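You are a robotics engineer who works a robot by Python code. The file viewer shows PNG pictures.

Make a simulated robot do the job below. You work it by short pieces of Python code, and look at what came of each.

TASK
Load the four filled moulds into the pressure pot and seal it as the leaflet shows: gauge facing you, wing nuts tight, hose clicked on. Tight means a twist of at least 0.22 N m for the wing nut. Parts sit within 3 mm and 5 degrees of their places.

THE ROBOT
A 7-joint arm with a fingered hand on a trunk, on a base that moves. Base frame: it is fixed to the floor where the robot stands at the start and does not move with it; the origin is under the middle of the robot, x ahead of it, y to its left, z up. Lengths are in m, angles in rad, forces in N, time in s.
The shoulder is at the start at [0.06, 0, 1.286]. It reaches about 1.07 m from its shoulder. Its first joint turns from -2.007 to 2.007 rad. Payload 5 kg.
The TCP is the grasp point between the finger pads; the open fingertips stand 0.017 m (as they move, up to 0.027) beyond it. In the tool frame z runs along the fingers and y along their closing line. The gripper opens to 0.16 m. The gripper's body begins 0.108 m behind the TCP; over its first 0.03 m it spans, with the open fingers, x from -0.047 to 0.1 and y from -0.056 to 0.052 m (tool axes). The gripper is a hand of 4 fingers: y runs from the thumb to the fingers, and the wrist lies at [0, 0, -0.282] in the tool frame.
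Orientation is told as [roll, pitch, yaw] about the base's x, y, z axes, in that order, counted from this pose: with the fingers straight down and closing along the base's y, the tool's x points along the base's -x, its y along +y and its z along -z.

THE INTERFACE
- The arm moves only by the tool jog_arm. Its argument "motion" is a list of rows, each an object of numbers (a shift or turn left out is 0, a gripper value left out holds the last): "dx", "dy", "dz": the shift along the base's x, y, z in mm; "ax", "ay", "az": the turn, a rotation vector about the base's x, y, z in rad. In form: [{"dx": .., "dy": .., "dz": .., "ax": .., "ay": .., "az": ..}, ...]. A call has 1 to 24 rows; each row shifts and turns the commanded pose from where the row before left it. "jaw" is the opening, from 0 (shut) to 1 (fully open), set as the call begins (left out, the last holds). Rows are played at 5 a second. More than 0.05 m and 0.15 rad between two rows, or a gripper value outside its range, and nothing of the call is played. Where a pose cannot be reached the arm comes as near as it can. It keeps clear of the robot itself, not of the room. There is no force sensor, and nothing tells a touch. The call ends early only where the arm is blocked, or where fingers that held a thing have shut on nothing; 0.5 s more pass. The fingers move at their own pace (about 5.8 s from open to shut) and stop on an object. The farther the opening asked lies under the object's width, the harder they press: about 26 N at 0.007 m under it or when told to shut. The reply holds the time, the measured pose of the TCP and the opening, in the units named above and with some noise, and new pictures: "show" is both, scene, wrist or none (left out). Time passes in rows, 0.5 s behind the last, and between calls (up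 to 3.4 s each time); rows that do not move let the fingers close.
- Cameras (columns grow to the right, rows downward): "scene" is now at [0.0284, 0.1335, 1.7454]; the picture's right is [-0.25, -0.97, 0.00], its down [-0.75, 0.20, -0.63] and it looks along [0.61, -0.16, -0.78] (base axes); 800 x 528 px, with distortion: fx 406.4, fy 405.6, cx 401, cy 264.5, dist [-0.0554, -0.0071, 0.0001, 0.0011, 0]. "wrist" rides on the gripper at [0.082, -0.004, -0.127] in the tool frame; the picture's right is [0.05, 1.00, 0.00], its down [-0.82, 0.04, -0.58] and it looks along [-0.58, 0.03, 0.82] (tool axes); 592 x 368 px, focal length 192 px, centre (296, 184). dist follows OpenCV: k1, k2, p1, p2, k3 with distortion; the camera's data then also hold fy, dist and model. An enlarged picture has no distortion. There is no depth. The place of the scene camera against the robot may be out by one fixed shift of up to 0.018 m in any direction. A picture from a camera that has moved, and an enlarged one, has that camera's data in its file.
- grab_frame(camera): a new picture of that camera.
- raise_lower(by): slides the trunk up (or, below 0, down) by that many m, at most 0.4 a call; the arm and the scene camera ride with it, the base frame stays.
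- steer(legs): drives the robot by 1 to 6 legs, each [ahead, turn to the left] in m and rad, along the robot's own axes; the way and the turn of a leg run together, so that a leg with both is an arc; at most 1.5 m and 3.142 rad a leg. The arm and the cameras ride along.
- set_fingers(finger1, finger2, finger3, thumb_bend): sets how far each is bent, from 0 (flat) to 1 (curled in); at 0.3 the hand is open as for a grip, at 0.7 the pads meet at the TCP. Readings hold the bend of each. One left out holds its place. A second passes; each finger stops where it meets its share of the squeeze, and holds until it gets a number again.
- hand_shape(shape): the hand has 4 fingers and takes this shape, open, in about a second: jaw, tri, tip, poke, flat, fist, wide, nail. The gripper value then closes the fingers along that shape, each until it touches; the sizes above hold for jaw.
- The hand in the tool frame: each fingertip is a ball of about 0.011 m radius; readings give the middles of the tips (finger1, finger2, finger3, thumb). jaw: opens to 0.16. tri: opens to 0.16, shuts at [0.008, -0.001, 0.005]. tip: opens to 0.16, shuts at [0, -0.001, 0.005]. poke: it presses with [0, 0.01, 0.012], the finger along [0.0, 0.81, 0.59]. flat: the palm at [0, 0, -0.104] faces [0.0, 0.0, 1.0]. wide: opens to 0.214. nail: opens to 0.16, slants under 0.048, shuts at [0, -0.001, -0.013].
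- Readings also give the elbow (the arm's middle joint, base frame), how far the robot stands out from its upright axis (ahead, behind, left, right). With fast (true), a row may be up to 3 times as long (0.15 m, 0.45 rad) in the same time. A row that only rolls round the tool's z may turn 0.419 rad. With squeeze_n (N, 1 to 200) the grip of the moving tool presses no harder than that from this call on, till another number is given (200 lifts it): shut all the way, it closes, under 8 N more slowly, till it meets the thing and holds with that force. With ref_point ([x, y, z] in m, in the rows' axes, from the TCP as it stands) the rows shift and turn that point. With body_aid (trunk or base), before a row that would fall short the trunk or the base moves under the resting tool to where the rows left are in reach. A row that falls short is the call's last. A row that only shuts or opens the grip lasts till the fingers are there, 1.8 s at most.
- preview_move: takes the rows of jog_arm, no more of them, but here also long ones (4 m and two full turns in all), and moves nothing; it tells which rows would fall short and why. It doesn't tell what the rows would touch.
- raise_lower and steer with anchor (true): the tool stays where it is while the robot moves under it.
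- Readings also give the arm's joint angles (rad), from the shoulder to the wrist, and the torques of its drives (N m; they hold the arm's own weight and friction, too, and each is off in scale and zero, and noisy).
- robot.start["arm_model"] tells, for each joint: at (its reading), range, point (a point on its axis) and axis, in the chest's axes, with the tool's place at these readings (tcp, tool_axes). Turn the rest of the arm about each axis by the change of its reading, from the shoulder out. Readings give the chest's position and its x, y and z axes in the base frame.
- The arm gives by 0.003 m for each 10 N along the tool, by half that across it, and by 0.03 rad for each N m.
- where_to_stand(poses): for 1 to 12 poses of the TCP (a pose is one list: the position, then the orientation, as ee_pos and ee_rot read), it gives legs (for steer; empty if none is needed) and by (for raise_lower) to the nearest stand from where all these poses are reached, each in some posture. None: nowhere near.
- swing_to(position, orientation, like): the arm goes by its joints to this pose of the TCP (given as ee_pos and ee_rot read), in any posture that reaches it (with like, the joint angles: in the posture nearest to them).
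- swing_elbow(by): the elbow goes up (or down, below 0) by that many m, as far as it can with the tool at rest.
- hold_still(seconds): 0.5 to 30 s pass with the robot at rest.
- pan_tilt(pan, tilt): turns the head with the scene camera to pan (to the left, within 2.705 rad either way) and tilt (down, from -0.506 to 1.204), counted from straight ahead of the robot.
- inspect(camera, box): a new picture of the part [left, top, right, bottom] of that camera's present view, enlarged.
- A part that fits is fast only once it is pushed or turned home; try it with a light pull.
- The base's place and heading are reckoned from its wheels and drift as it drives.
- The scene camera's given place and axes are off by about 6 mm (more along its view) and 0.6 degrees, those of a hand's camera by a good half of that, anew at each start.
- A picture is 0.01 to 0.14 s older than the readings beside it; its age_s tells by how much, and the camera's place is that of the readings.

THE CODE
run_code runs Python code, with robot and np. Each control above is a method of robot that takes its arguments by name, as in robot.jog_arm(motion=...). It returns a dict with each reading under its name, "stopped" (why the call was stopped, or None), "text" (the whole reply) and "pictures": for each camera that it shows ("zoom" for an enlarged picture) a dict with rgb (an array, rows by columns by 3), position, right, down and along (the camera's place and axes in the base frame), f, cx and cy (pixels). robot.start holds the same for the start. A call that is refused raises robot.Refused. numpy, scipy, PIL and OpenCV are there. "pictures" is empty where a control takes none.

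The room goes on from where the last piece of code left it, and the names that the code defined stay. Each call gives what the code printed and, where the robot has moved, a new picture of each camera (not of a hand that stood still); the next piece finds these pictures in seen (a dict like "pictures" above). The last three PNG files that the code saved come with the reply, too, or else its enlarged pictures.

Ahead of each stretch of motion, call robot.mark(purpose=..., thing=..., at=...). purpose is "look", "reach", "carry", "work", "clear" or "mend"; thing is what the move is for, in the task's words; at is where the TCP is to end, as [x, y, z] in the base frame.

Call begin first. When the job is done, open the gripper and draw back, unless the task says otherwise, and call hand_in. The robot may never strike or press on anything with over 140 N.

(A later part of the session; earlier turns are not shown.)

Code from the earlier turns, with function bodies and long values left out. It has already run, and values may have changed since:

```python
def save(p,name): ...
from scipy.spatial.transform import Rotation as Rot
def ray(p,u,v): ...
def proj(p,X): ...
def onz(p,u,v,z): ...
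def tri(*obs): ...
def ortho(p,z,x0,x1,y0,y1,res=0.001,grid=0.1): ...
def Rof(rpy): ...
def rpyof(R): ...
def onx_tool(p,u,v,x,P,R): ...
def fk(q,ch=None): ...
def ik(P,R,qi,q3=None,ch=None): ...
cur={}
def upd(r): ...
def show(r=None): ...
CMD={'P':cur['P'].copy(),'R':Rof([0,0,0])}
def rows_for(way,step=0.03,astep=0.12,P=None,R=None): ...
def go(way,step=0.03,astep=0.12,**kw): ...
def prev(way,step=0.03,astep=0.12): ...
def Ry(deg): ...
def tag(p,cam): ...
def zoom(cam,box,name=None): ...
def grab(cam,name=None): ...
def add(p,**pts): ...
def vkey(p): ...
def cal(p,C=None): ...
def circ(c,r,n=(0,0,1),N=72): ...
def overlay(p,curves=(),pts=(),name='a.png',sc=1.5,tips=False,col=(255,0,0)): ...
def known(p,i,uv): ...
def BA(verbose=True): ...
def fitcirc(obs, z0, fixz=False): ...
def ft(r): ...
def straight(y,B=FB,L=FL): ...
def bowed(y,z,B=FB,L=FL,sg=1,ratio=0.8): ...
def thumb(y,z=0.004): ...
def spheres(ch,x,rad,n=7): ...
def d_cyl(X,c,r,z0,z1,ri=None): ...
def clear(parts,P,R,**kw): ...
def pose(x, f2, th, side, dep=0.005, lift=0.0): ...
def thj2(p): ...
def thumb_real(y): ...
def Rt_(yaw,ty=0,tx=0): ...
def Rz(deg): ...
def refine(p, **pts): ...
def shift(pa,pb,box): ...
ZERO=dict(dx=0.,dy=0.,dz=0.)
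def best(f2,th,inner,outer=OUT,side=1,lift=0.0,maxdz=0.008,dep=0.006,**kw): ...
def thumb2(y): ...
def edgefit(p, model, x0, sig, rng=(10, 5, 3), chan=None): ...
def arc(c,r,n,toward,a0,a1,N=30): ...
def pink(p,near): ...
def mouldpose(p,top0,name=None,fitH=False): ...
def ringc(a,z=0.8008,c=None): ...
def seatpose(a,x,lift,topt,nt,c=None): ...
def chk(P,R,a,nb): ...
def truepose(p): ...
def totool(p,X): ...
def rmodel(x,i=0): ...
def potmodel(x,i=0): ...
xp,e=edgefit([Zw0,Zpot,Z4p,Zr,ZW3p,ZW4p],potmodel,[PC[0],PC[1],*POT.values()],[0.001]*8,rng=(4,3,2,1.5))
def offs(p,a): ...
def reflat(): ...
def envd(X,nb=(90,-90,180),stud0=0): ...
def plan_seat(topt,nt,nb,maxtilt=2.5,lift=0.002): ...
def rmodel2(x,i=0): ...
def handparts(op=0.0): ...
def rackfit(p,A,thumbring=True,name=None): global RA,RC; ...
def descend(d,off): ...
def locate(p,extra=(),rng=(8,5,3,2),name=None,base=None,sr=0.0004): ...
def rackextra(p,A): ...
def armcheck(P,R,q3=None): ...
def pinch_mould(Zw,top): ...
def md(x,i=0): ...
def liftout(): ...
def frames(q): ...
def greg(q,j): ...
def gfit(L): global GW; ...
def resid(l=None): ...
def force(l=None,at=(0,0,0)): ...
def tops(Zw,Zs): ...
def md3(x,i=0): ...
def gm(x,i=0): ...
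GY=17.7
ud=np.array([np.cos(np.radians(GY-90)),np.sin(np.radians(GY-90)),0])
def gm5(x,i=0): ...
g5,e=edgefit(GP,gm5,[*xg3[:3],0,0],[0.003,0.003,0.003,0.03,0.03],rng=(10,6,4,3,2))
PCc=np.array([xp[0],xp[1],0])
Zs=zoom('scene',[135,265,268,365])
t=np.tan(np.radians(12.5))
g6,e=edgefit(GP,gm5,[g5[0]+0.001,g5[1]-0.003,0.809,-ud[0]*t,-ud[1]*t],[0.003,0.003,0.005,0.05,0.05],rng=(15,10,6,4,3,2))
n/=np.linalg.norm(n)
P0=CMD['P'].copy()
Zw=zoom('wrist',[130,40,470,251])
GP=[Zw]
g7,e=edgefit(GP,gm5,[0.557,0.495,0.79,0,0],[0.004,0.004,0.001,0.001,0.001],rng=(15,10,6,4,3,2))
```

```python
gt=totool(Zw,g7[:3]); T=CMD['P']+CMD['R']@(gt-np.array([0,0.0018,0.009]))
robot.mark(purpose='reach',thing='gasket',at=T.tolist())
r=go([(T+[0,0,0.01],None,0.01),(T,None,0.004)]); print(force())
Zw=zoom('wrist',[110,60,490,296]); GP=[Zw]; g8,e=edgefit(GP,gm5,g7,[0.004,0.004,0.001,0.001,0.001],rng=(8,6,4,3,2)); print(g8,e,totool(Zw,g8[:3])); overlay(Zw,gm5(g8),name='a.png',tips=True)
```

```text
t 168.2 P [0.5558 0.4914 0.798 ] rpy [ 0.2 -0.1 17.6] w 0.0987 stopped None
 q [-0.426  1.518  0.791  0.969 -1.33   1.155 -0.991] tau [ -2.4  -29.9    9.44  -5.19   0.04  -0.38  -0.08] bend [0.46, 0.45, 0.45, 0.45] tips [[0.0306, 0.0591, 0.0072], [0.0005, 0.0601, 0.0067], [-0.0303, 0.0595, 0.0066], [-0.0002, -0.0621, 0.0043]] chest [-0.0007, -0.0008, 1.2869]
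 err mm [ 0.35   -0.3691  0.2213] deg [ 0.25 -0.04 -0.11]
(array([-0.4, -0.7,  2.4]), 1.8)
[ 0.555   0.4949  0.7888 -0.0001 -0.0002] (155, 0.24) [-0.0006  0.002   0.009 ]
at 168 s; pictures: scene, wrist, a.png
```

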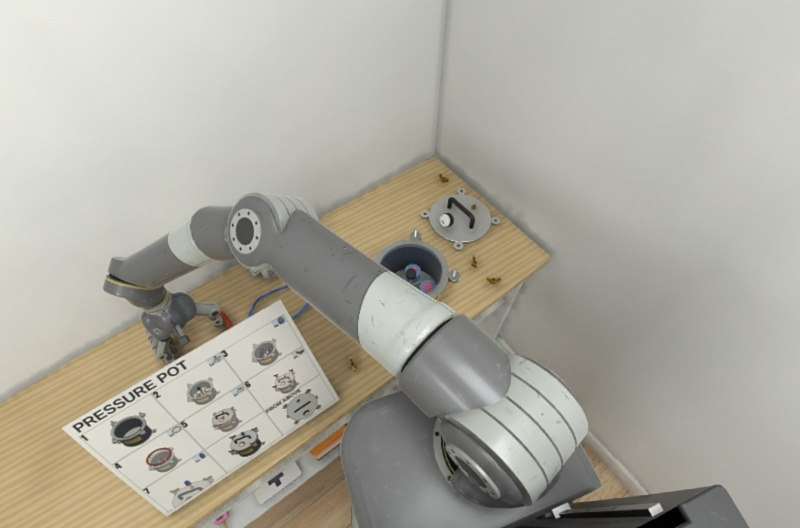

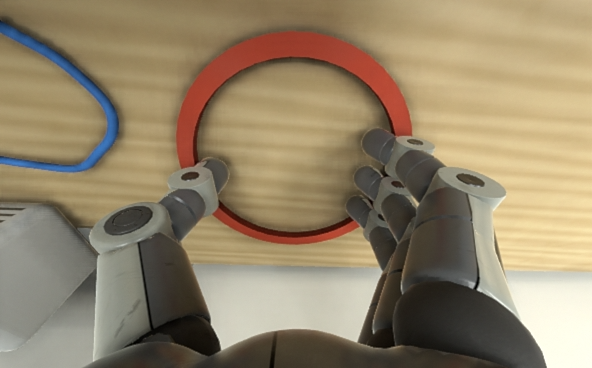

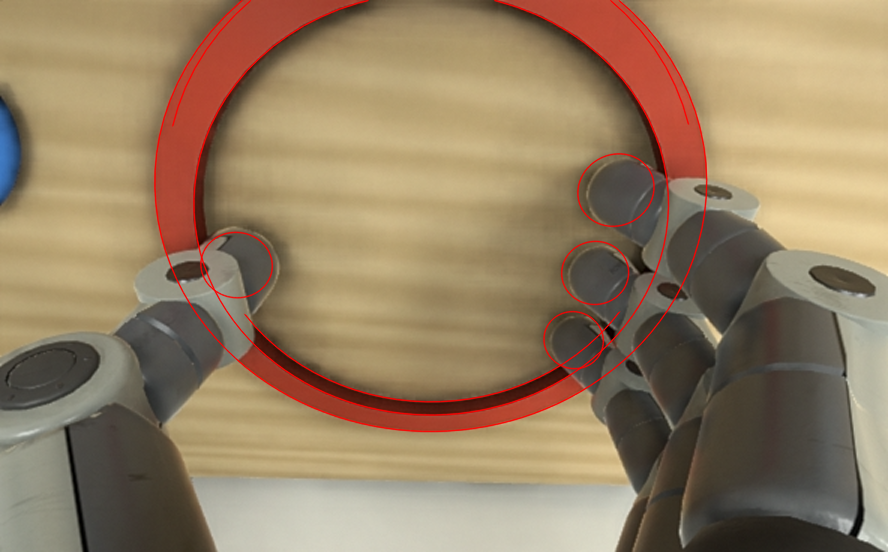

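```python
r=upd(robot.jog_arm(motion=[ZERO]*3,jaw=0.80,squeeze_n=12)); show(); print(force())
Zw=zoom('wrist',[110,20,490,256]); GP=[Zw]; g8,e=edgefit(GP,gm5,g8,[0.004,0.004,0.002,0.02,0.02],rng=(8,6,4,3,2)); print(g8,e,totool(Zw,g8[:3])); overlay(Zw,gm5(g8),name='a.png',tips=True)
Zs=zoom('scene',[130,280,263,368],'b.png')
```

```text
t 171.7 P [0.5577 0.4906 0.8028] rpy [-0.3 -0.1 17.6] w 0.1284 stopped None
 q [-0.431  1.515  0.787  0.962 -1.332  1.171 -0.997] tau [ -4.81 -24.93   9.32  -3.46   0.61  -0.66  -0.09] bend [0.39, 0.38, 0.39, 0.39] tips [[0.03, 0.0722, 0.0072], [0.0002, 0.075, 0.0069], [-0.0302, 0.0714, 0.0071], [-0.0003, -0.0662, 0.0036]] chest [-0.0003, -0.0014, 1.2864]
(array([ 1. , -3.6,  9.7]), 1.2)
[ 0.5545  0.4991  0.7903  0.0001 -0.0018] (194, 0.22) [0.     0.0069 0.0128]
at 172 s; pictures: scene, wrist, a.png, b.png
```

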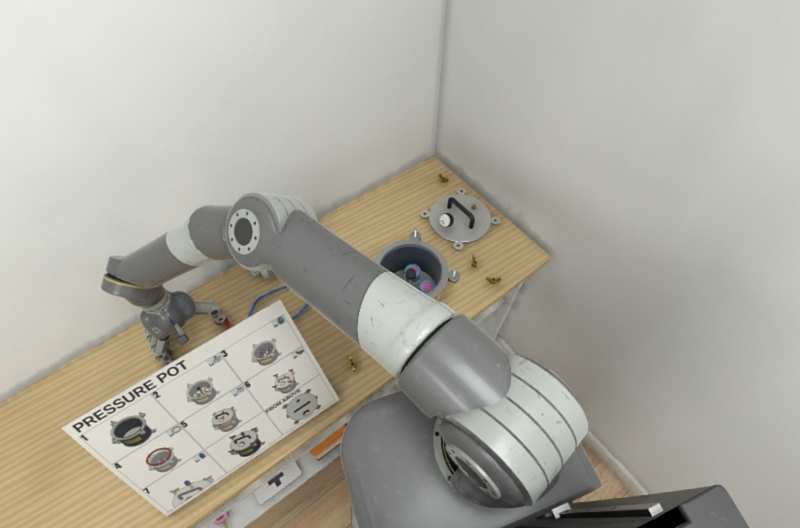

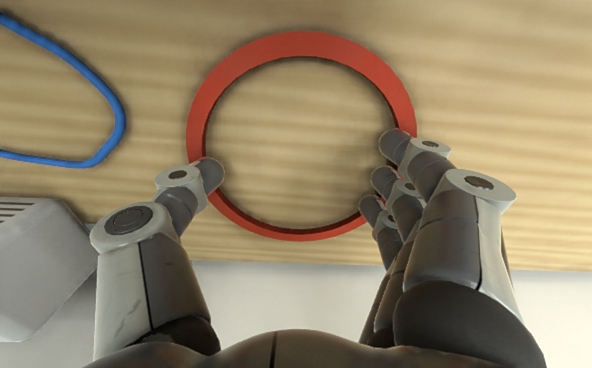

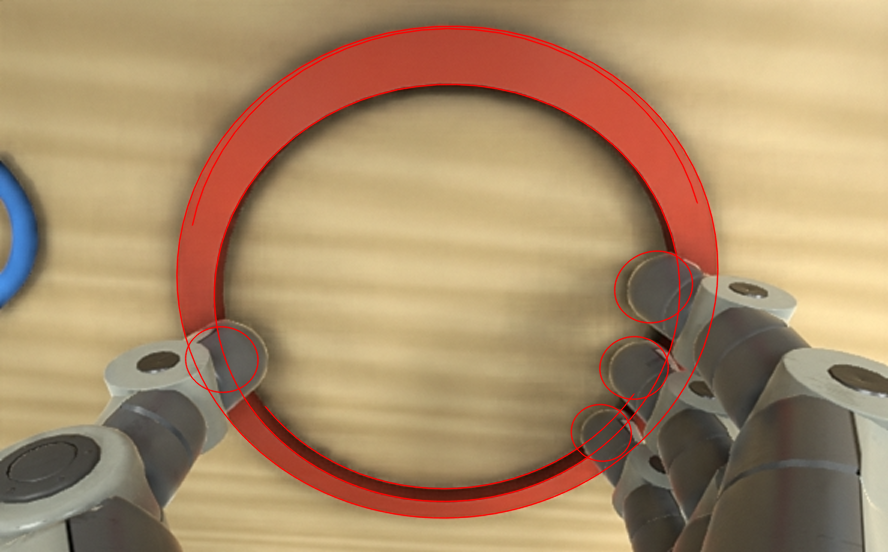

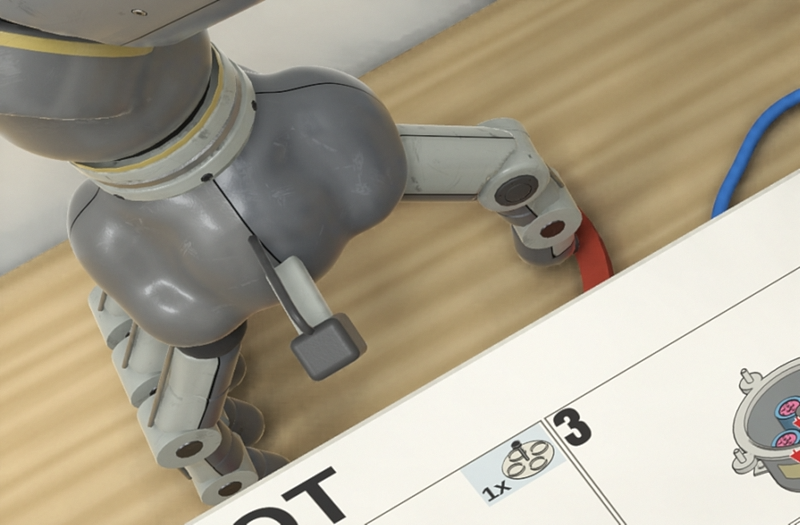

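```python
gt=totool(Zw,g8[:3]); P_,R_=truepose(Zw); GC=np.array([g8[0],g8[1],0]); Pp=GC+ud*0.082
robot.mark(purpose='mend',thing='gasket',at=[Pp[0],Pp[1],0.796])
P0=CMD['P'].copy()
r=go([(P0+[0,0,0.003],None,0.001),(P0+[0,0,0.024],None,0.007),(Pp+[0,0,0.824],None,0.009),(Pp+[0,0,0.816],None,0.004)],jaw=0.19,squeeze_n=200)
Zw=zoom('wrist',[200,20,560,244]); GP=[Zw]; g9,e=edgefit(GP,gm5,[*g8[:3],0,0],[0.004,0.004,0.001,0.001,0.001],rng=(15,10,6,4,3,2)); print(g9,e,totool(Zw,g9[:3])); overlay(Zw,gm5(g9),name='a.png',tips=True)
```

```text
t 175.5 P [0.5795 0.4217 0.8177] rpy [ 0.  -0.2 17.7] w 0.0317 stopped None
 q [-0.26   1.428  0.785  1.171 -1.347  1.1   -0.976] tau [ -3.08 -29.82  10.02  -5.01  -0.09  -0.2   -0.06] bend [0.63, 0.63, 0.63, 0.62] tips [[0.0297, 0.0254, 0.0066], [-0.0006, 0.0248, 0.0056], [-0.0297, 0.025, 0.0061], [0.0002, -0.029, 0.0036]] chest [0.0004, -0.0004, 1.2882]
 err mm [0.0433 0.6983 1.7   ] deg [ 0.07 -0.22  0.  ]
[ 0.5545  0.4949  0.789  -0.      0.    ] (177, 0.21) [0.001  0.0757 0.028 ]
at 176 s; pictures: scene, wrist, a.png
```

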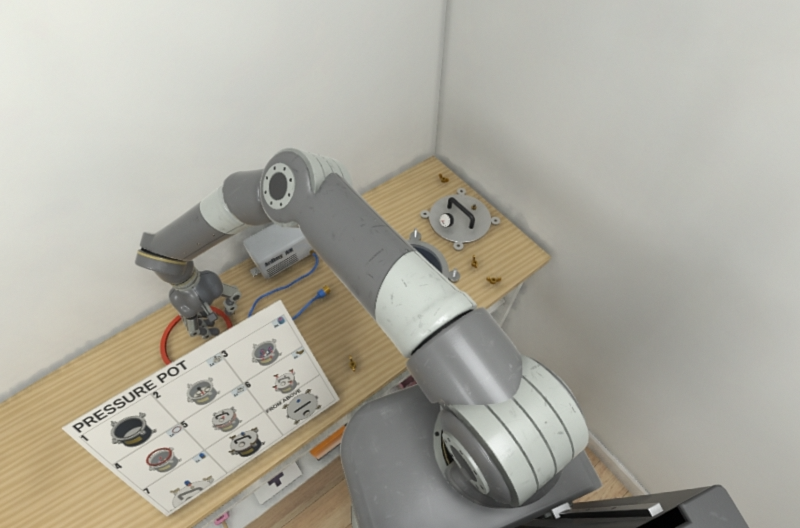

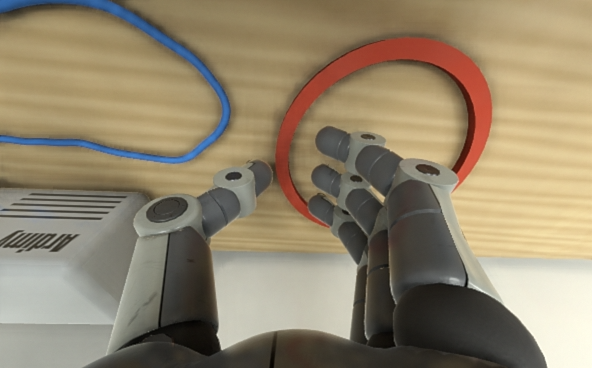

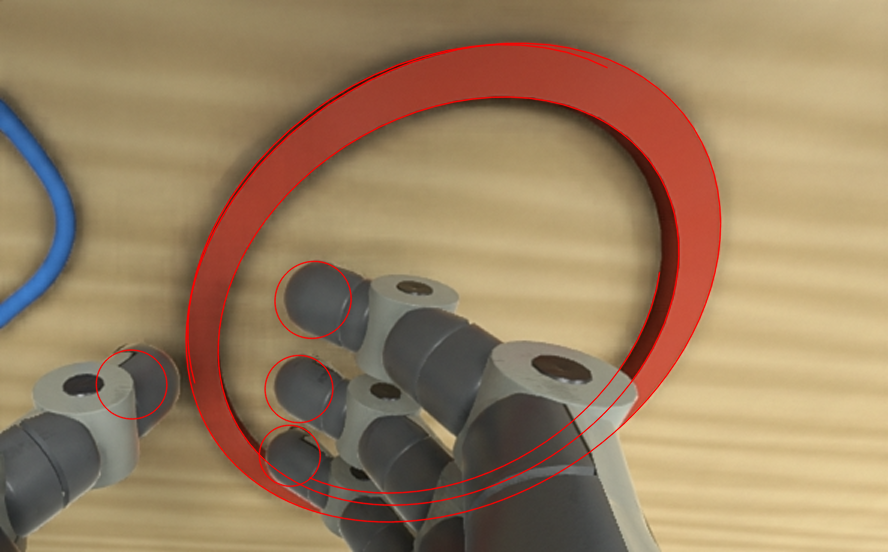

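```python
gt=totool(Zw,g9[:3]); T=CMD['P']+CMD['R']@(gt-np.array([0,0.0815,0.0055]))
robot.mark(purpose='reach',thing='gasket',at=T.tolist())
r=go([(T+[0,0,0.012],None,0.007),(T,None,0.004)]); print(force())
Zw=zoom('wrist',[200,20,560,244]); GP=[Zw]; g9,e=edgefit(GP,gm5,g9,[0.004,0.004,0.001,0.001,0.001],rng=(8,6,4,3,2)); print(g9,e,totool(Zw,g9[:3]))
r=upd(robot.jog_arm(motion=[ZERO]*2,jaw=0.0,squeeze_n=200)); show(); print(force())
Zw=zoom('wrist',[200,20,560,244]); GP=[Zw]; g9,e=edgefit(GP,gm5,g9,[0.004,0.004,0.002,0.01,0.01],rng=(10,6,4,3,2)); print(g9,e,totool(Zw,g9[:3])); overlay(Zw,gm5(g9),name='a.png',tips=True)
Zs=zoom('scene',[140,270,273,358],'b.png')
```

```text
t 177.0 P [0.5811 0.4146 0.7982] rpy [-0.2 -0.1 17.5] w 0.032 stopped None
 q [-0.253  1.471  0.792  1.15  -1.381  1.091 -0.972] tau [ -3.62 -24.46   8.23  -4.14  -0.18  -0.52  -0.1 ] bend [0.63, 0.63, 0.63, 0.62] tips [[0.0297, 0.0254, 0.0066], [-0.0006, 0.0248, 0.0056], [-0.0297, 0.025, 0.0061], [0.0002, -0.029, 0.0036]] chest [-0.0012, -0.001, 1.289]
 err mm [ 0.8446 -0.5309  4.6962] deg [-0.13 -0.16 -0.22]
(array([-1.2, -1.3,  9.8]), 1.5)
[0.555  0.4949 0.7886 0.     0.0001] (188, 0.24) [0.0003 0.0826 0.0085]
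t 179.1 P [0.5815 0.4131 0.7986] rpy [-0.4 -0.3 17.5] w 0.0088 stopped None
 q [-0.255  1.468  0.791  1.148 -1.382  1.093 -0.97 ] tau [ -4.86 -23.84   9.64  -2.53   0.43  -0.88  -0.06] bend [0.68, 0.71, 0.67, 0.67] tips [[0.0297, 0.0148, 0.0064], [0.0001, 0.0078, 0.0083], [-0.03, 0.0156, 0.0069], [-0.0006, -0.0172, 0.0038]] chest [-0.0011, -0.0014, 1.2887]
(array([ 0.4, -4. , 10.7]), 1.5)
[ 0.555   0.4912  0.7892  0.0017 -0.0005] (180, 0.24) [0.0013 0.0803 0.0087]
at 179 s; pictures: scene, wrist, a.png, b.png
```

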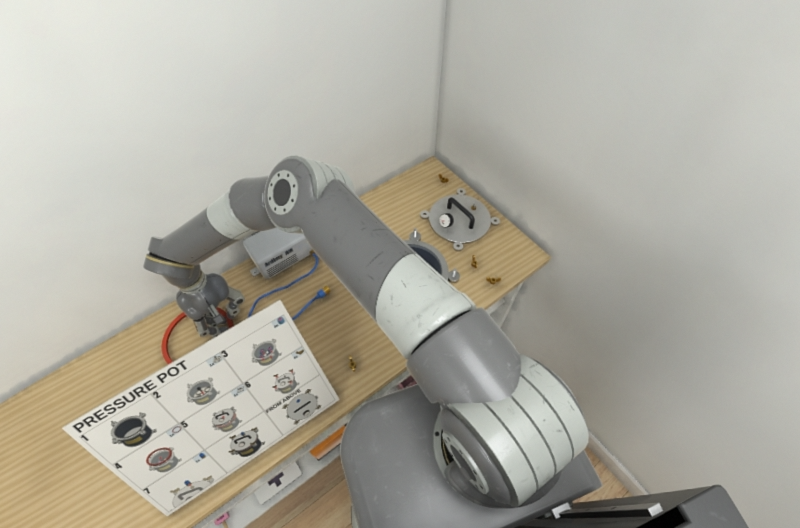

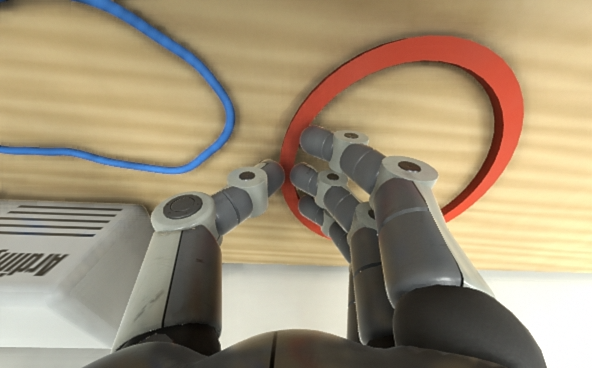

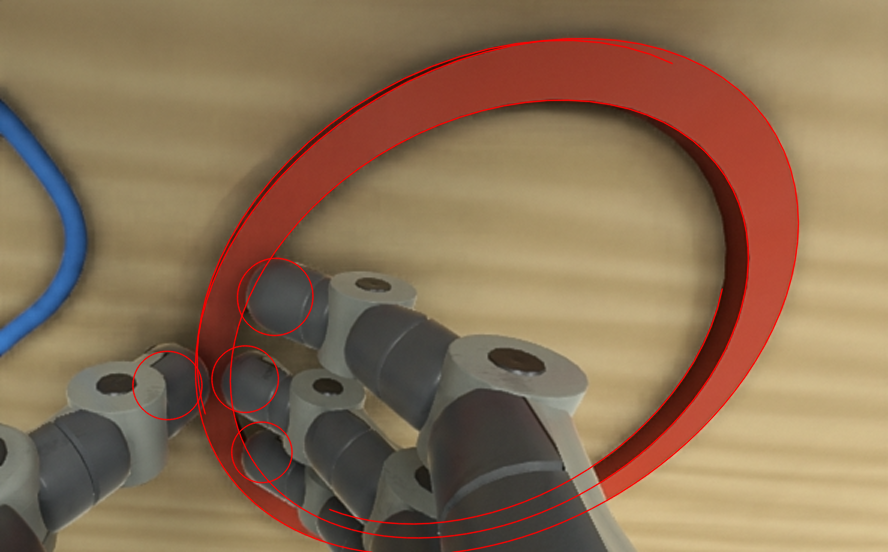

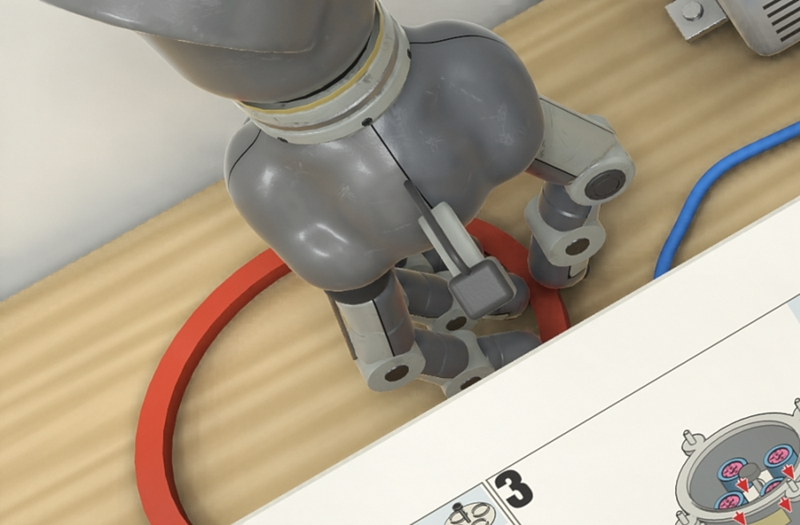

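```python
robot.mark(purpose='carry',thing='gasket',at=(PCc+ud*0.081+[0,0,0.92]).tolist())
r=go([(CMD['P']+[0,0,0.008],None,0.004),(CMD['P']+[0,0,0.032],None,0.008)]); print(force())
def gasketpose(name='a.png',box=[200,10,580,246]):
    global GP
    Z=zoom('wrist',box); GP=[Z]; P_,R_=truepose(Z); best_=None
    for a in (-4,0,3,6,9,13):
        Q=R_@Rot.from_euler('x',np.radians(a)).as_matrix(); c=P_+R_@np.array([0,-0.005,0.009])+Q@np.array([0,0.0854,0]); n=-Q[:,2]
        g,e=edgefit(GP,gm5,[*c,n[0]/n[2],n[1]/n[2]],[0.004,0.004,0.004,0.05,0.05],rng=(12,8,5,3,2))
        if best_ is None or e[0]-100*e[1]>best_[1][0]-100*best_[1][1]: best_=(g,e)
    g,e=best_; n=np.array([g[3],g[4],1]); n/=np.linalg.norm(n); ct=totool(Z,g[:3]); nt_=R_.T@n
    print('gasket',g[:3],'tilt',np.degrees(g[3:]).round(2),e,'tool',ct,nt_,'lowest',round(circ(g[:3]-n*0.0077,0.0912,n)[:,2].min(),4))
    if name: overlay(Z,gm5(g),name=name)
    return ct,nt_
gct,gnt=gasketpose()
```

```text
STOPPED clock: 180.4
ee_pos: [0.5813, 0.4136, 0.8268]
ee_rot: [0.0, -0.004, 0.308]
gripper_width: 0.0001
shape: jaw
bend: [0.71, 0.7, 0.69, 0.7]
fingertips: [[0.0297, 0.0069, 0.0072], [-0.0002, 0.0092, 0.0069], [-0.0304, 0.0122, 0.0067], [0.0011, -0.0106, 0.0053]]
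joint angles: [-0.234, 1.41, 0.799, 1.204, -1.363, 1.105, -0.969]
joint torques: [-3.17, -29.06, 10.9, -5.54, 0.0, -0.03, -0.12]
elbow: [0.4271, 0.1153, 1.3229]
joints allow a turn about the tool's z of: [5.236, -1.92]
trunk travel left (down, up): [-0.897, 0.093]
robot x, y, heading: [0.0011, 0.0026, -0.001]
stands out: [0.646, 0.302, 0.487, 0.345]
chest position: [0.0002, 0.0001, 1.2879]
chest axes: [[1.0, 0.0, -0.0001], [0.0, 1.0, -0.0002], [0.0001, 0.0002, 1.0]]
head pan, tilt: [-0.353, 1.0]
stopped in row 5: the held thing left the tool; the commanded pose is now the measured one
Traceback (most recent call last):
  File "code104", line 2, in <module>
    r=go([(CMD['P']+[0,0,0.008],None,0.004),(CMD['P']+[0,0,0.032],None,0.008)]); print(force())
  File "code12", line 18, in go
    print('STOPPED',r['text']); CMD['P']=cur['P'].copy(); CMD['R']=cur['R'].copy(); raise RuntimeError('stopped')
                                                                                    ^^^^^^^^^^^^^^^^^^^^^^^^^^^^^
RuntimeError: stopped
at 180 s; pictures: scene, wrist
```

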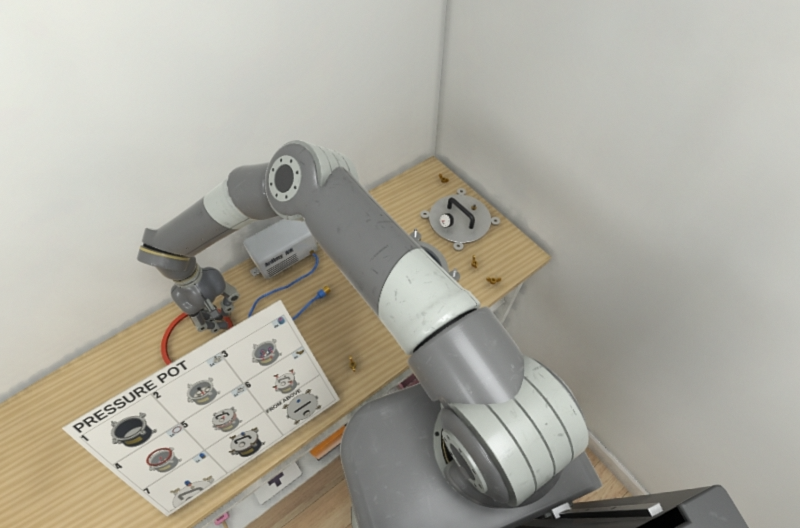

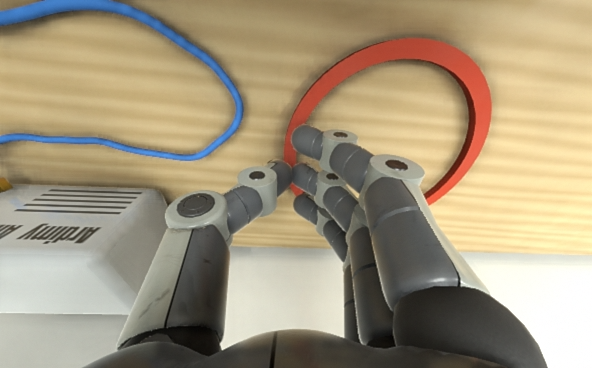

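```python
def gasketpose(name='a.png',box=[200,10,580,246],piv=(0,-0.002,-0.009),angs=(-4,0,3,6,9,13)):
    global GP
    Z=zoom('wrist',box); GP=[Z]; P_,R_=truepose(Z); best_=None
    for a in angs:
        Q=R_@Rot.from_euler('x',np.radians(a)).as_matrix(); c=P_+R_@np.array(piv)+Q@np.array([0,0.0854,0]); n=-Q[:,2]
        g,e=edgefit(GP,gm5,[*c,n[0]/n[2],n[1]/n[2]],[0.004,0.004,0.004,0.05,0.05],rng=(12,8,5,3,2))
        if best_ is None or e[0]-100*e[1]>best_[1][0]-100*best_[1][1]: best_=(g,e)
    g,e=best_; n=np.array([g[3],g[4],1]); n/=np.linalg.norm(n); ct=totool(Z,g[:3]); nt_=R_.T@n
    print('gasket',g[:3],'tilt',np.degrees(g[3:]).round(2),e,'tool',ct,nt_,'lowest',round(circ(g[:3]-n*0.0077,0.0912,n)[:,2].min(),4))
    if name: overlay(Z,gm5(g),name=name)
    return ct,nt_
robot.mark(purpose='mend',thing='gasket',at=[0.581,0.411,0.779])
gct,gnt=gasketpose(None,piv=(0,-0.005,0.037),angs=(0,))
T=CMD['P']+CMD['R']@(gct-np.array([0,0.0848,-0.0113])); print(T)
ft(robot.hand_shape(shape='nail'))
r=go([(T+[0,0,0.034],Ry(GY),0.0007)],jaw=0.14,squeeze_n=200)
gct,gnt=gasketpose('a.png',piv=(0,-0.001,0.023),angs=(0,))
```

```text
gasket [0.5532 0.4936 0.7887] tilt [0.09 0.04] (174, 0.19) tool [0.0014 0.0825 0.0366] [-0.0031  0.0008 -1.    ] lowest 0.7809
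[0.5808 0.4111 0.7789]
181.3 nail 0.1594 [0.09, 0.33, 0.08, 0.32] [[0.0299, 0.1166, -0.0083], [-0.0001, 0.0839, 0.0087], [-0.0302, 0.1185, -0.0097], [0.0, -0.0837, 0.0079]] None
t 188.5 P [0.5799 0.4116 0.8117] rpy [ 0.  -0.2 17.6] w 0.0224 stopped None
 q [-0.239  1.433  0.789  1.19  -1.363  1.087 -0.967] tau [ -3.24 -29.52  11.04  -5.55   0.06  -0.08  -0.08] bend [0.01, 0.7, 0.02, 0.55] tips [[0.0302, 0.125, -0.0142], [-0.0004, 0.0208, -0.0115], [-0.0298, 0.1231, -0.0136], [-0.0001, -0.0253, -0.014]] chest [0.0002, 0.0003, 1.2879]
 err mm [-0.9223  0.5498 -1.1911] deg [ 0.07 -0.22 -0.05]
gasket [0.5528 0.4933 0.7896] tilt [0.02 0.15] (195, 0.21) tool [0.0009 0.0844 0.0223] [-0.0033  0.0011 -1.    ] lowest 0.7817
at 188 s; pictures: scene, wrist, a.png
```

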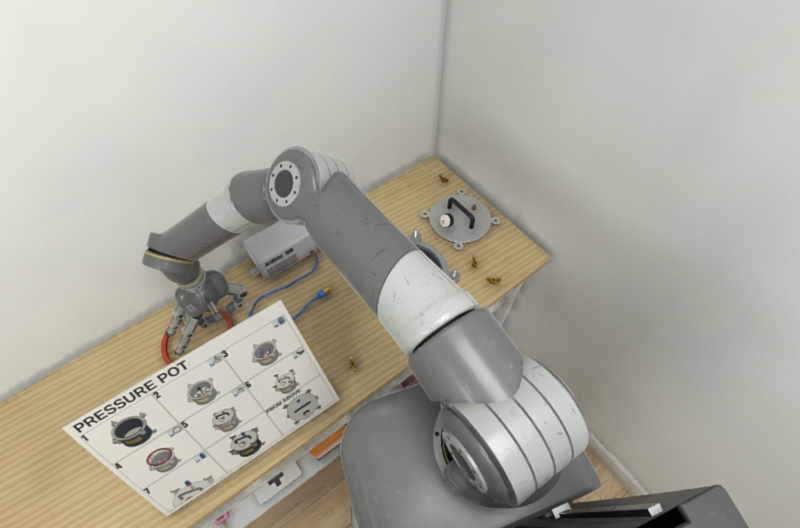

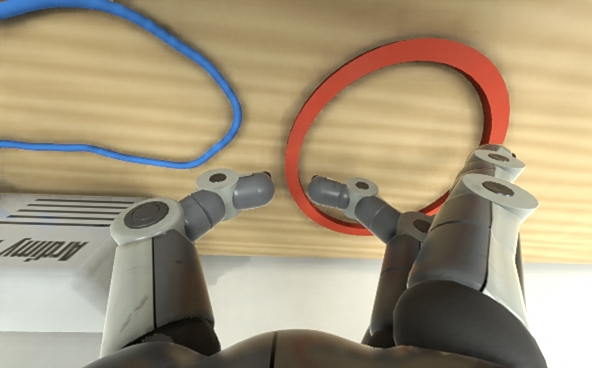

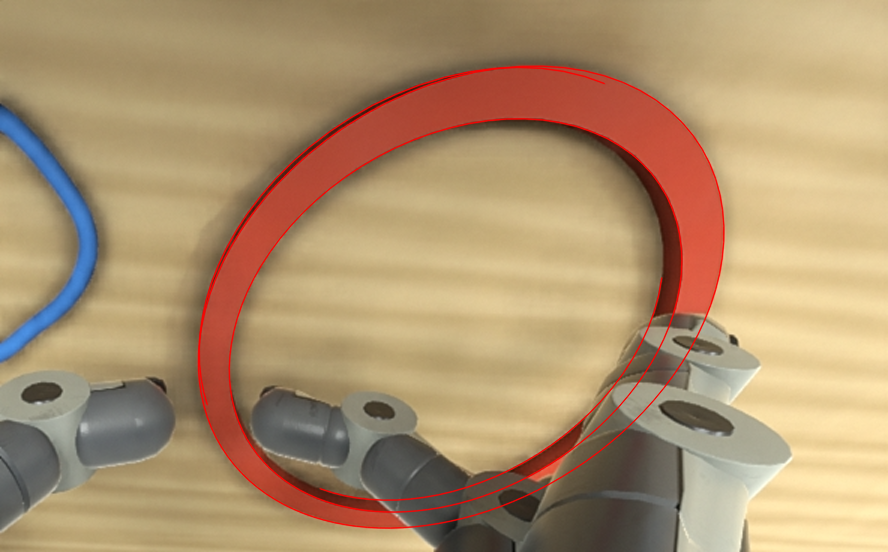

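```python
T=CMD['P']+CMD['R']@(gct-np.array([0,0.0848,-0.0118]))
robot.mark(purpose='reach',thing='gasket',at=T.tolist())
r=go([(T+[0,0,0.01],None,0.012),(T,None,0.004)]); print(force())
r=upd(robot.jog_arm(motion=[ZERO],jaw=0.0,squeeze_n=8)); show(); print(force())
gct,gnt=gasketpose(None,angs=(0,)); Zt2=zoom('wrist',[225,145,365,232],'b.png')
```

```text
t 189.9 P [0.5802 0.4108 0.7784] rpy [ 0.  -0.2 17.6] w 0.0225 stopped None
 q [-0.26   1.494  0.766  1.138 -1.363  1.054 -0.969] tau [ -3.16 -29.9    9.99  -4.94   0.01  -0.21  -0.08] bend [0.01, 0.7, 0.02, 0.55] tips [[0.0302, 0.125, -0.0142], [-0.0004, 0.0208, -0.0115], [-0.0298, 0.1231, -0.0136], [0.0, -0.0241, -0.0139]] chest [0.0002, 0.0001, 1.2879]
 err mm [ 0.1162  0.4307 -0.3804] deg [ 0.07 -0.22 -0.05]
(array([-0.2, -0.3,  0.2]), 0.7)
t 191.6 P [0.578  0.4136 0.7803] rpy [ 0.9 -0.2 17.6] w 0.0046 stopped None
 q [-0.251  1.492  0.775  1.148 -1.361  1.04  -0.965] tau [ -1.05 -27.11   7.14  -3.99  -0.45   0.54  -0.16] bend [0.1, 0.74, 0.09, 0.59] tips [[0.0298, 0.1163, -0.0067], [-0.0001, 0.0111, -0.0123], [-0.0298, 0.1154, -0.006], [-0.0002, -0.0174, -0.0138]] chest [-0.0001, 0.0, 1.288]
(array([-0.4,  3.8,  4. ]), 1.7)
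gasket [0.5522 0.4941 0.7899] tilt [-0.02  0.38] (161, 0.24) tool [-0.0003  0.0831 -0.009 ] [-0.0065  0.0207 -0.9998] lowest 0.7816
at 192 s; pictures: scene, wrist, b.png
```

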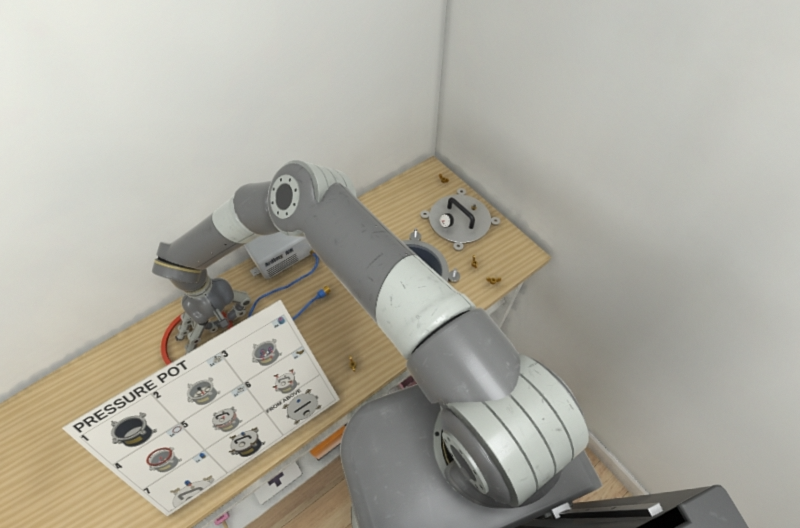

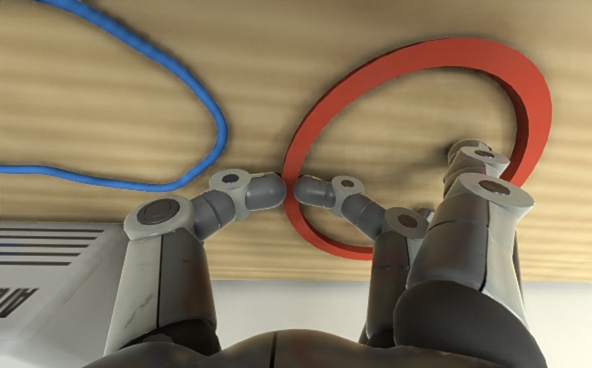

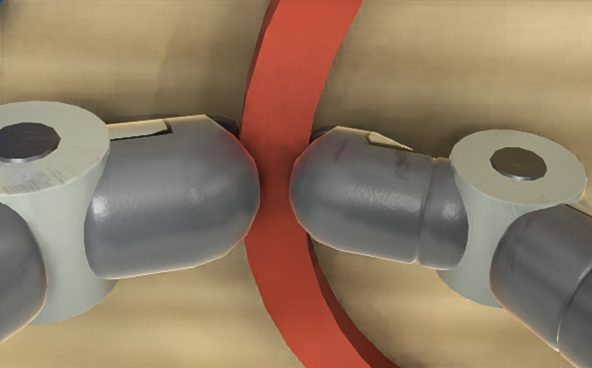

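```python
import inspect as _i
p=grab('wrist','a.png'); z=zoom('scene',[110,230,323,371],'b.png'); s=grab('scene','c.png')
```

```text
at 192 s; pictures: a.png, b.png, c.png
```

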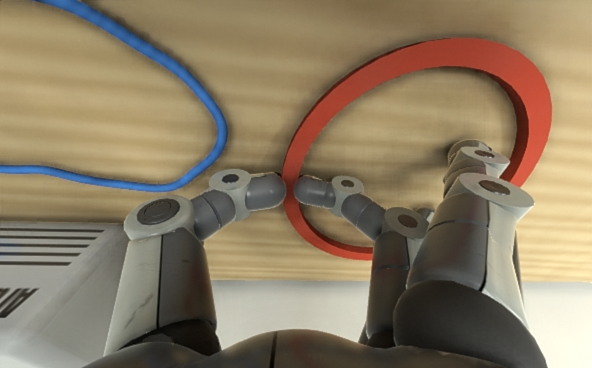

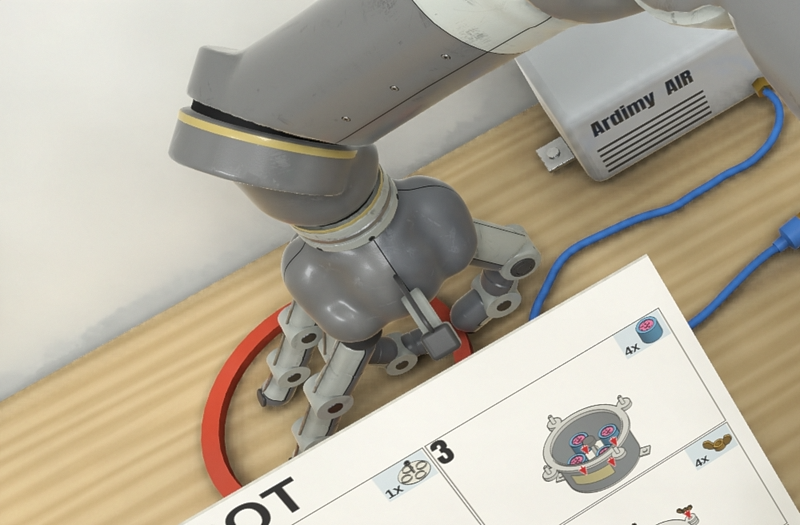

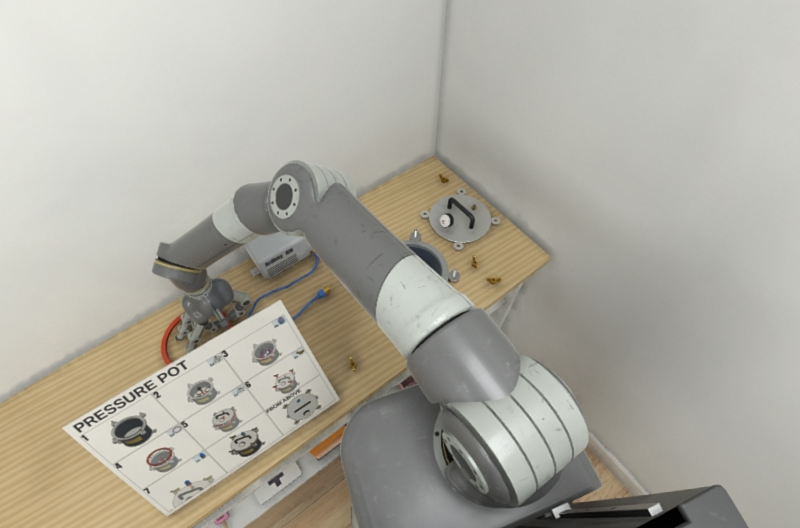

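```python
robot.mark(purpose='carry',thing='gasket',at=[float(PCc[0]+ud[0]*0.084),float(PCc[1]+ud[1]*0.084),0.905])
go([(CMD['P']+np.array([0,0,0.036]),None,0.008)])
ct,nt=gasketpose()
```

```text
t 193.0 P [0.5804 0.41   0.8139] rpy [-0.1 -0.2 17.5] w 0.0042 stopped None
 q [-0.243  1.421  0.775  1.201 -1.344  1.073 -0.963] tau [ -2.88 -28.93  10.73  -5.79   0.1   -0.07  -0.16] bend [0.16, 0.74, 0.13, 0.59] tips [[0.0296, 0.1091, -0.0014], [-0.0001, 0.0111, -0.0123], [-0.0304, 0.1091, -0.0013], [0.0, -0.0167, -0.0141]] chest [0.0002, 0.0001, 1.2879]
 err mm [ 0.3162 -0.3693 -0.8804] deg [-0.04 -0.25 -0.23]
gasket [0.5536 0.4896 0.8069] tilt [-3.33 10.8 ] (181, 0.25) tool [-0.0008  0.082   0.0069] [-0.0042  0.1928 -0.9812] lowest 0.7817
at 193 s; pictures: scene, wrist, a.png
```

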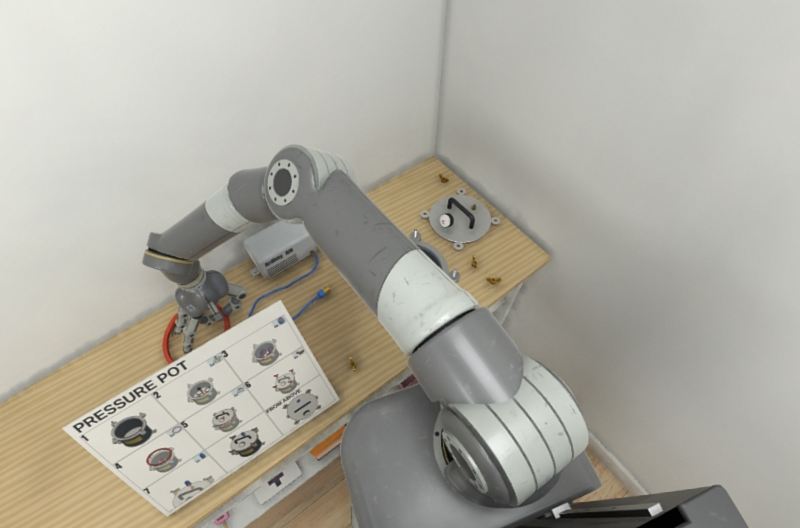

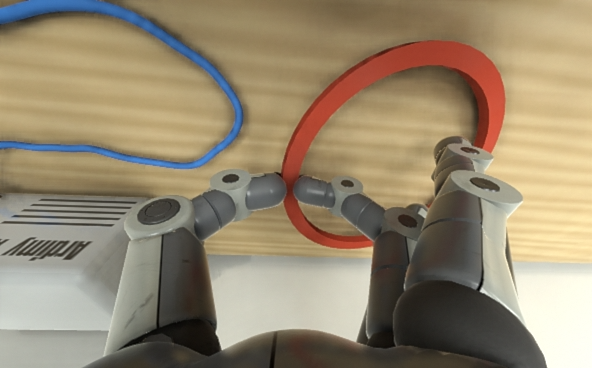

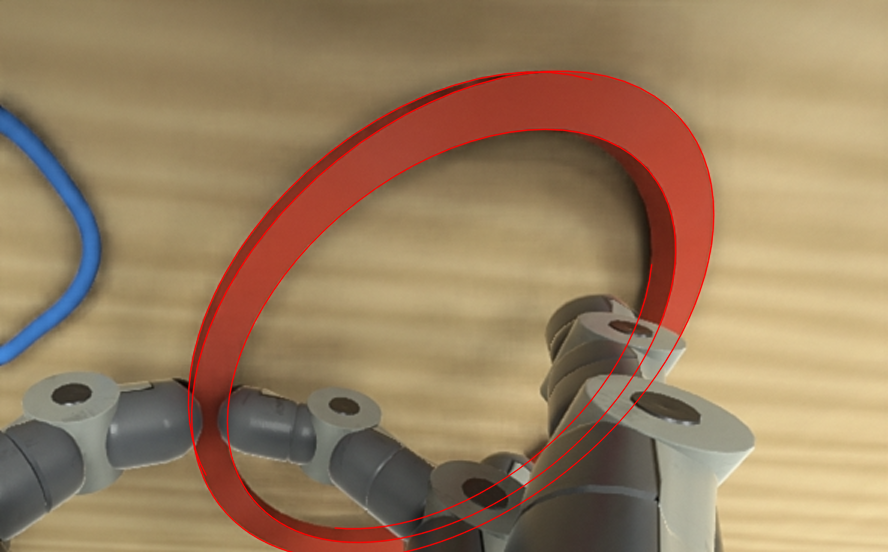

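```python
ft(robot.set_fingers(finger1=0.7,finger3=0.7))
for i in range(8):
    if min(cur['bend'][0],cur['bend'][2])>0.6: break
    ft(robot.hold_still(seconds=1.0))
ct,nt=gasketpose()
```

```text
194.2 fingers 0.0992 [0.29, 0.74, 0.27, 0.59] [[0.0301, 0.0919, 0.0064], [-0.0006, 0.0099, -0.0129], [-0.0295, 0.0946, 0.0055], [0.0, -0.0167, -0.0141]] None
195.2 fingers 0.0972 [0.3, 0.74, 0.28, 0.59] [[0.0301, 0.0901, 0.0067], [-0.0006, 0.0099, -0.0129], [-0.0296, 0.0926, 0.0066], [0.0, -0.0167, -0.0141]] None
196.2 fingers 0.0972 [0.3, 0.74, 0.28, 0.59] [[0.0301, 0.0901, 0.0067], [-0.0006, 0.0099, -0.0129], [-0.0296, 0.0926, 0.0066], [0.0, -0.0167, -0.0141]] None
197.2 fingers 0.0972 [0.3, 0.74, 0.28, 0.59] [[0.0301, 0.0901, 0.0067], [-0.0006, 0.0099, -0.0129], [-0.0296, 0.0926, 0.0066], [0.0, -0.0167, -0.0141]] None
198.2 fingers 0.0972 [0.3, 0.74, 0.28, 0.59] [[0.0301, 0.0901, 0.0067], [-0.0006, 0.0099, -0.0129], [-0.0296, 0.0926, 0.0066], [0.0, -0.0167, -0.0141]] None
199.2 fingers 0.0972 [0.3, 0.74, 0.28, 0.59] [[0.0301, 0.0901, 0.0067], [-0.0006, 0.0099, -0.0129], [-0.0296, 0.0926, 0.0066], [0.0, -0.0167, -0.0141]] None
200.2 fingers 0.0972 [0.3, 0.74, 0.28, 0.59] [[0.0301, 0.0901, 0.0067], [-0.0006, 0.0099, -0.0129], [-0.0296, 0.0926, 0.0066], [0.0, -0.0167, -0.0141]] None
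201.2 fingers 0.0972 [0.3, 0.74, 0.28, 0.59] [[0.0301, 0.0901, 0.0067], [-0.0006, 0.0099, -0.0129], [-0.0296, 0.0926, 0.0066], [0.0, -0.0167, -0.0141]] None
202.2 fingers 0.0972 [0.3, 0.74, 0.28, 0.59] [[0.0301, 0.0901, 0.0067], [-0.0006, 0.0099, -0.0129], [-0.0296, 0.0926, 0.0066], [0.0, -0.0167, -0.0141]] None
gasket [0.5538 0.4895 0.8059] tilt [-3.18 10.2 ] (183, 0.24) tool [-0.0008  0.0818  0.0076] [-0.003   0.1828 -0.9831] lowest 0.7816
at 202 s; pictures: scene, wrist, a.png
```

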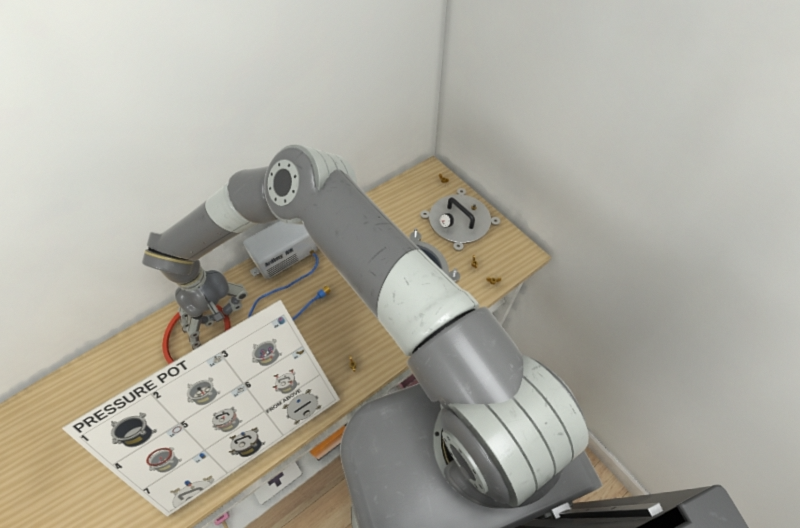

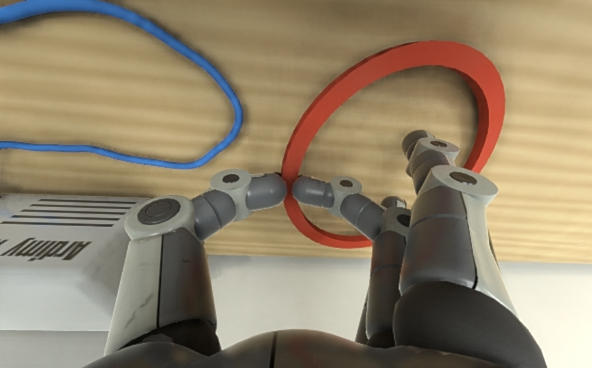

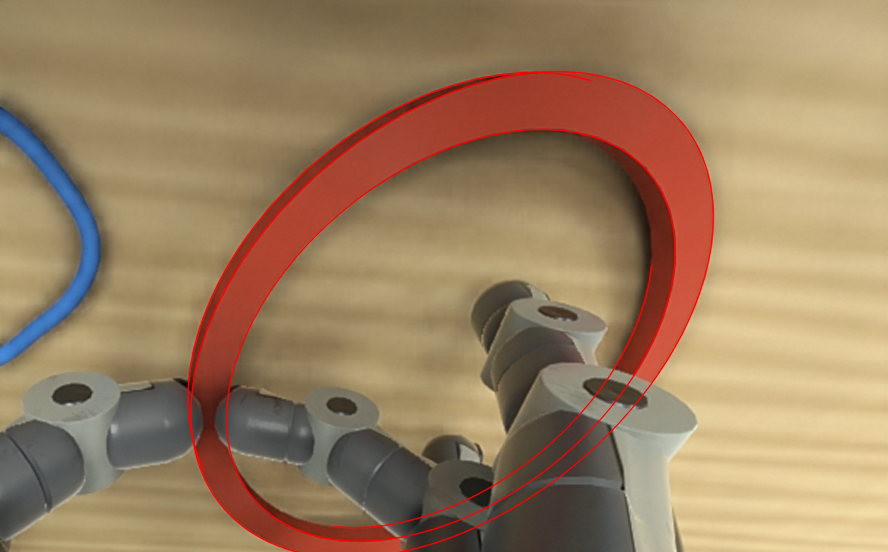

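```python
r=robot.set_fingers(finger1=0.7,finger3=0.7); ft(r); print(r['text'][:600])
```

```text
203.3 fingers 0.0859 [0.36, 0.74, 0.35, 0.59] [[0.0301, 0.0771, 0.0122], [-0.0006, 0.0099, -0.0129], [-0.03, 0.0804, 0.0117], [0.0, -0.0167, -0.0141]] None
clock: 203.3
ee_pos: [0.5804, 0.4101, 0.8135]
ee_rot: [-0.002, -0.004, 0.305]
gripper_width: 0.0859
shape: fingers
bend: [0.36, 0.74, 0.35, 0.59]
fingertips: [[0.0301, 0.0771, 0.0122], [-0.0006, 0.0099, -0.0129], [-0.03, 0.0804, 0.0117], [0.0, -0.0167, -0.0141]]
joint angles: [-0.243, 1.422, 0.775, 1.201, -1.344, 1.075, -0.965]
joint torques: [-2.67, -29.5, 10.62, -5.11, -0.01, -0.1, -0.04]
elbow: [0.4283, 0.1197, 1.318]
trunk travel left (down, up): [-0.897, 0.093]
robot x, y, heading: [0.0011, 0.0026, -0.001]
stands out: [0.645, 0.302, 0.511, 0.345]
chest position: [0.0002, 0.0002, 1.2879]
c
at 203 s; pictures: scene, wrist
```

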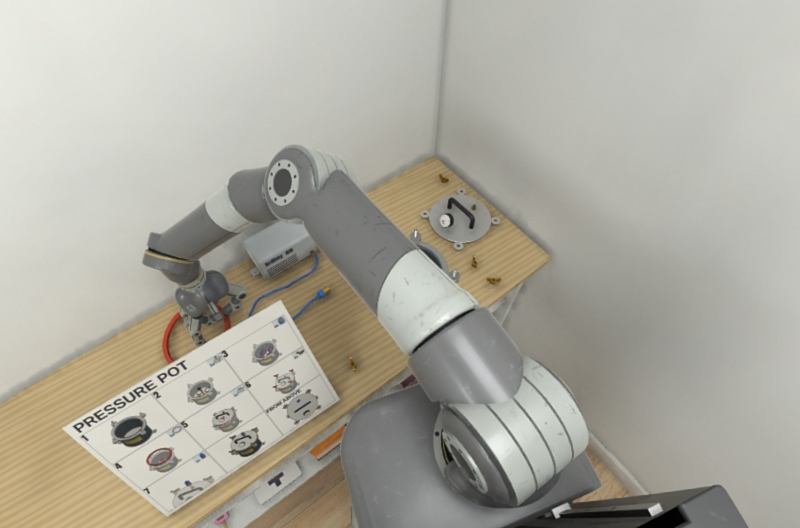

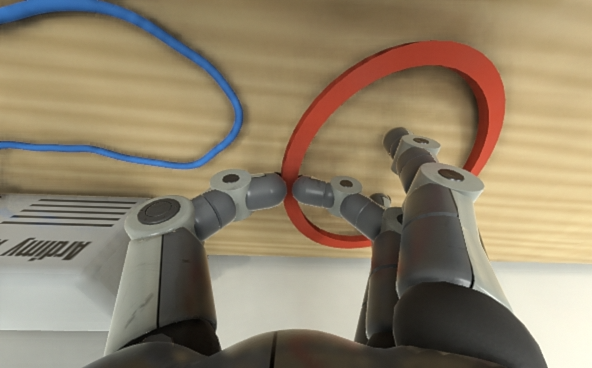

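```python
for i in range(5):
    b0=cur['bend'][0]
    ft(robot.set_fingers(finger1=0.7,finger3=0.7))
    if max(cur['bend'][0],cur['bend'][2])>0.6 or cur['bend'][0]-b0<0.02: break
ct,nt=gasketpose()
```

```text
204.6 fingers 0.0697 [0.44, 0.76, 0.43, 0.57] [[0.0295, 0.0592, 0.0147], [-0.0001, 0.0075, -0.0139], [-0.0298, 0.0626, 0.0148], [0.0, -0.014, -0.0149]] None
205.9 fingers 0.0537 [0.53, 0.76, 0.51, 0.57] [[0.0303, 0.0396, 0.0146], [-0.0001, 0.0075, -0.0139], [-0.0301, 0.0437, 0.0164], [0.0, -0.014, -0.0149]] None
207.2 fingers 0.0378 [0.64, 0.76, 0.61, 0.57] [[0.0301, 0.0205, 0.0113], [-0.0001, 0.0075, -0.0139], [-0.0302, 0.0248, 0.0142], [0.0, -0.014, -0.0149]] None
gasket [0.5548 0.4865 0.7899] tilt [-0.01  0.11] (198, 0.2) tool [-0.0009  0.0787  0.0237] [-0.0027  0.0012 -1.    ] lowest 0.782
at 207 s; pictures: scene, wrist, a.png
```

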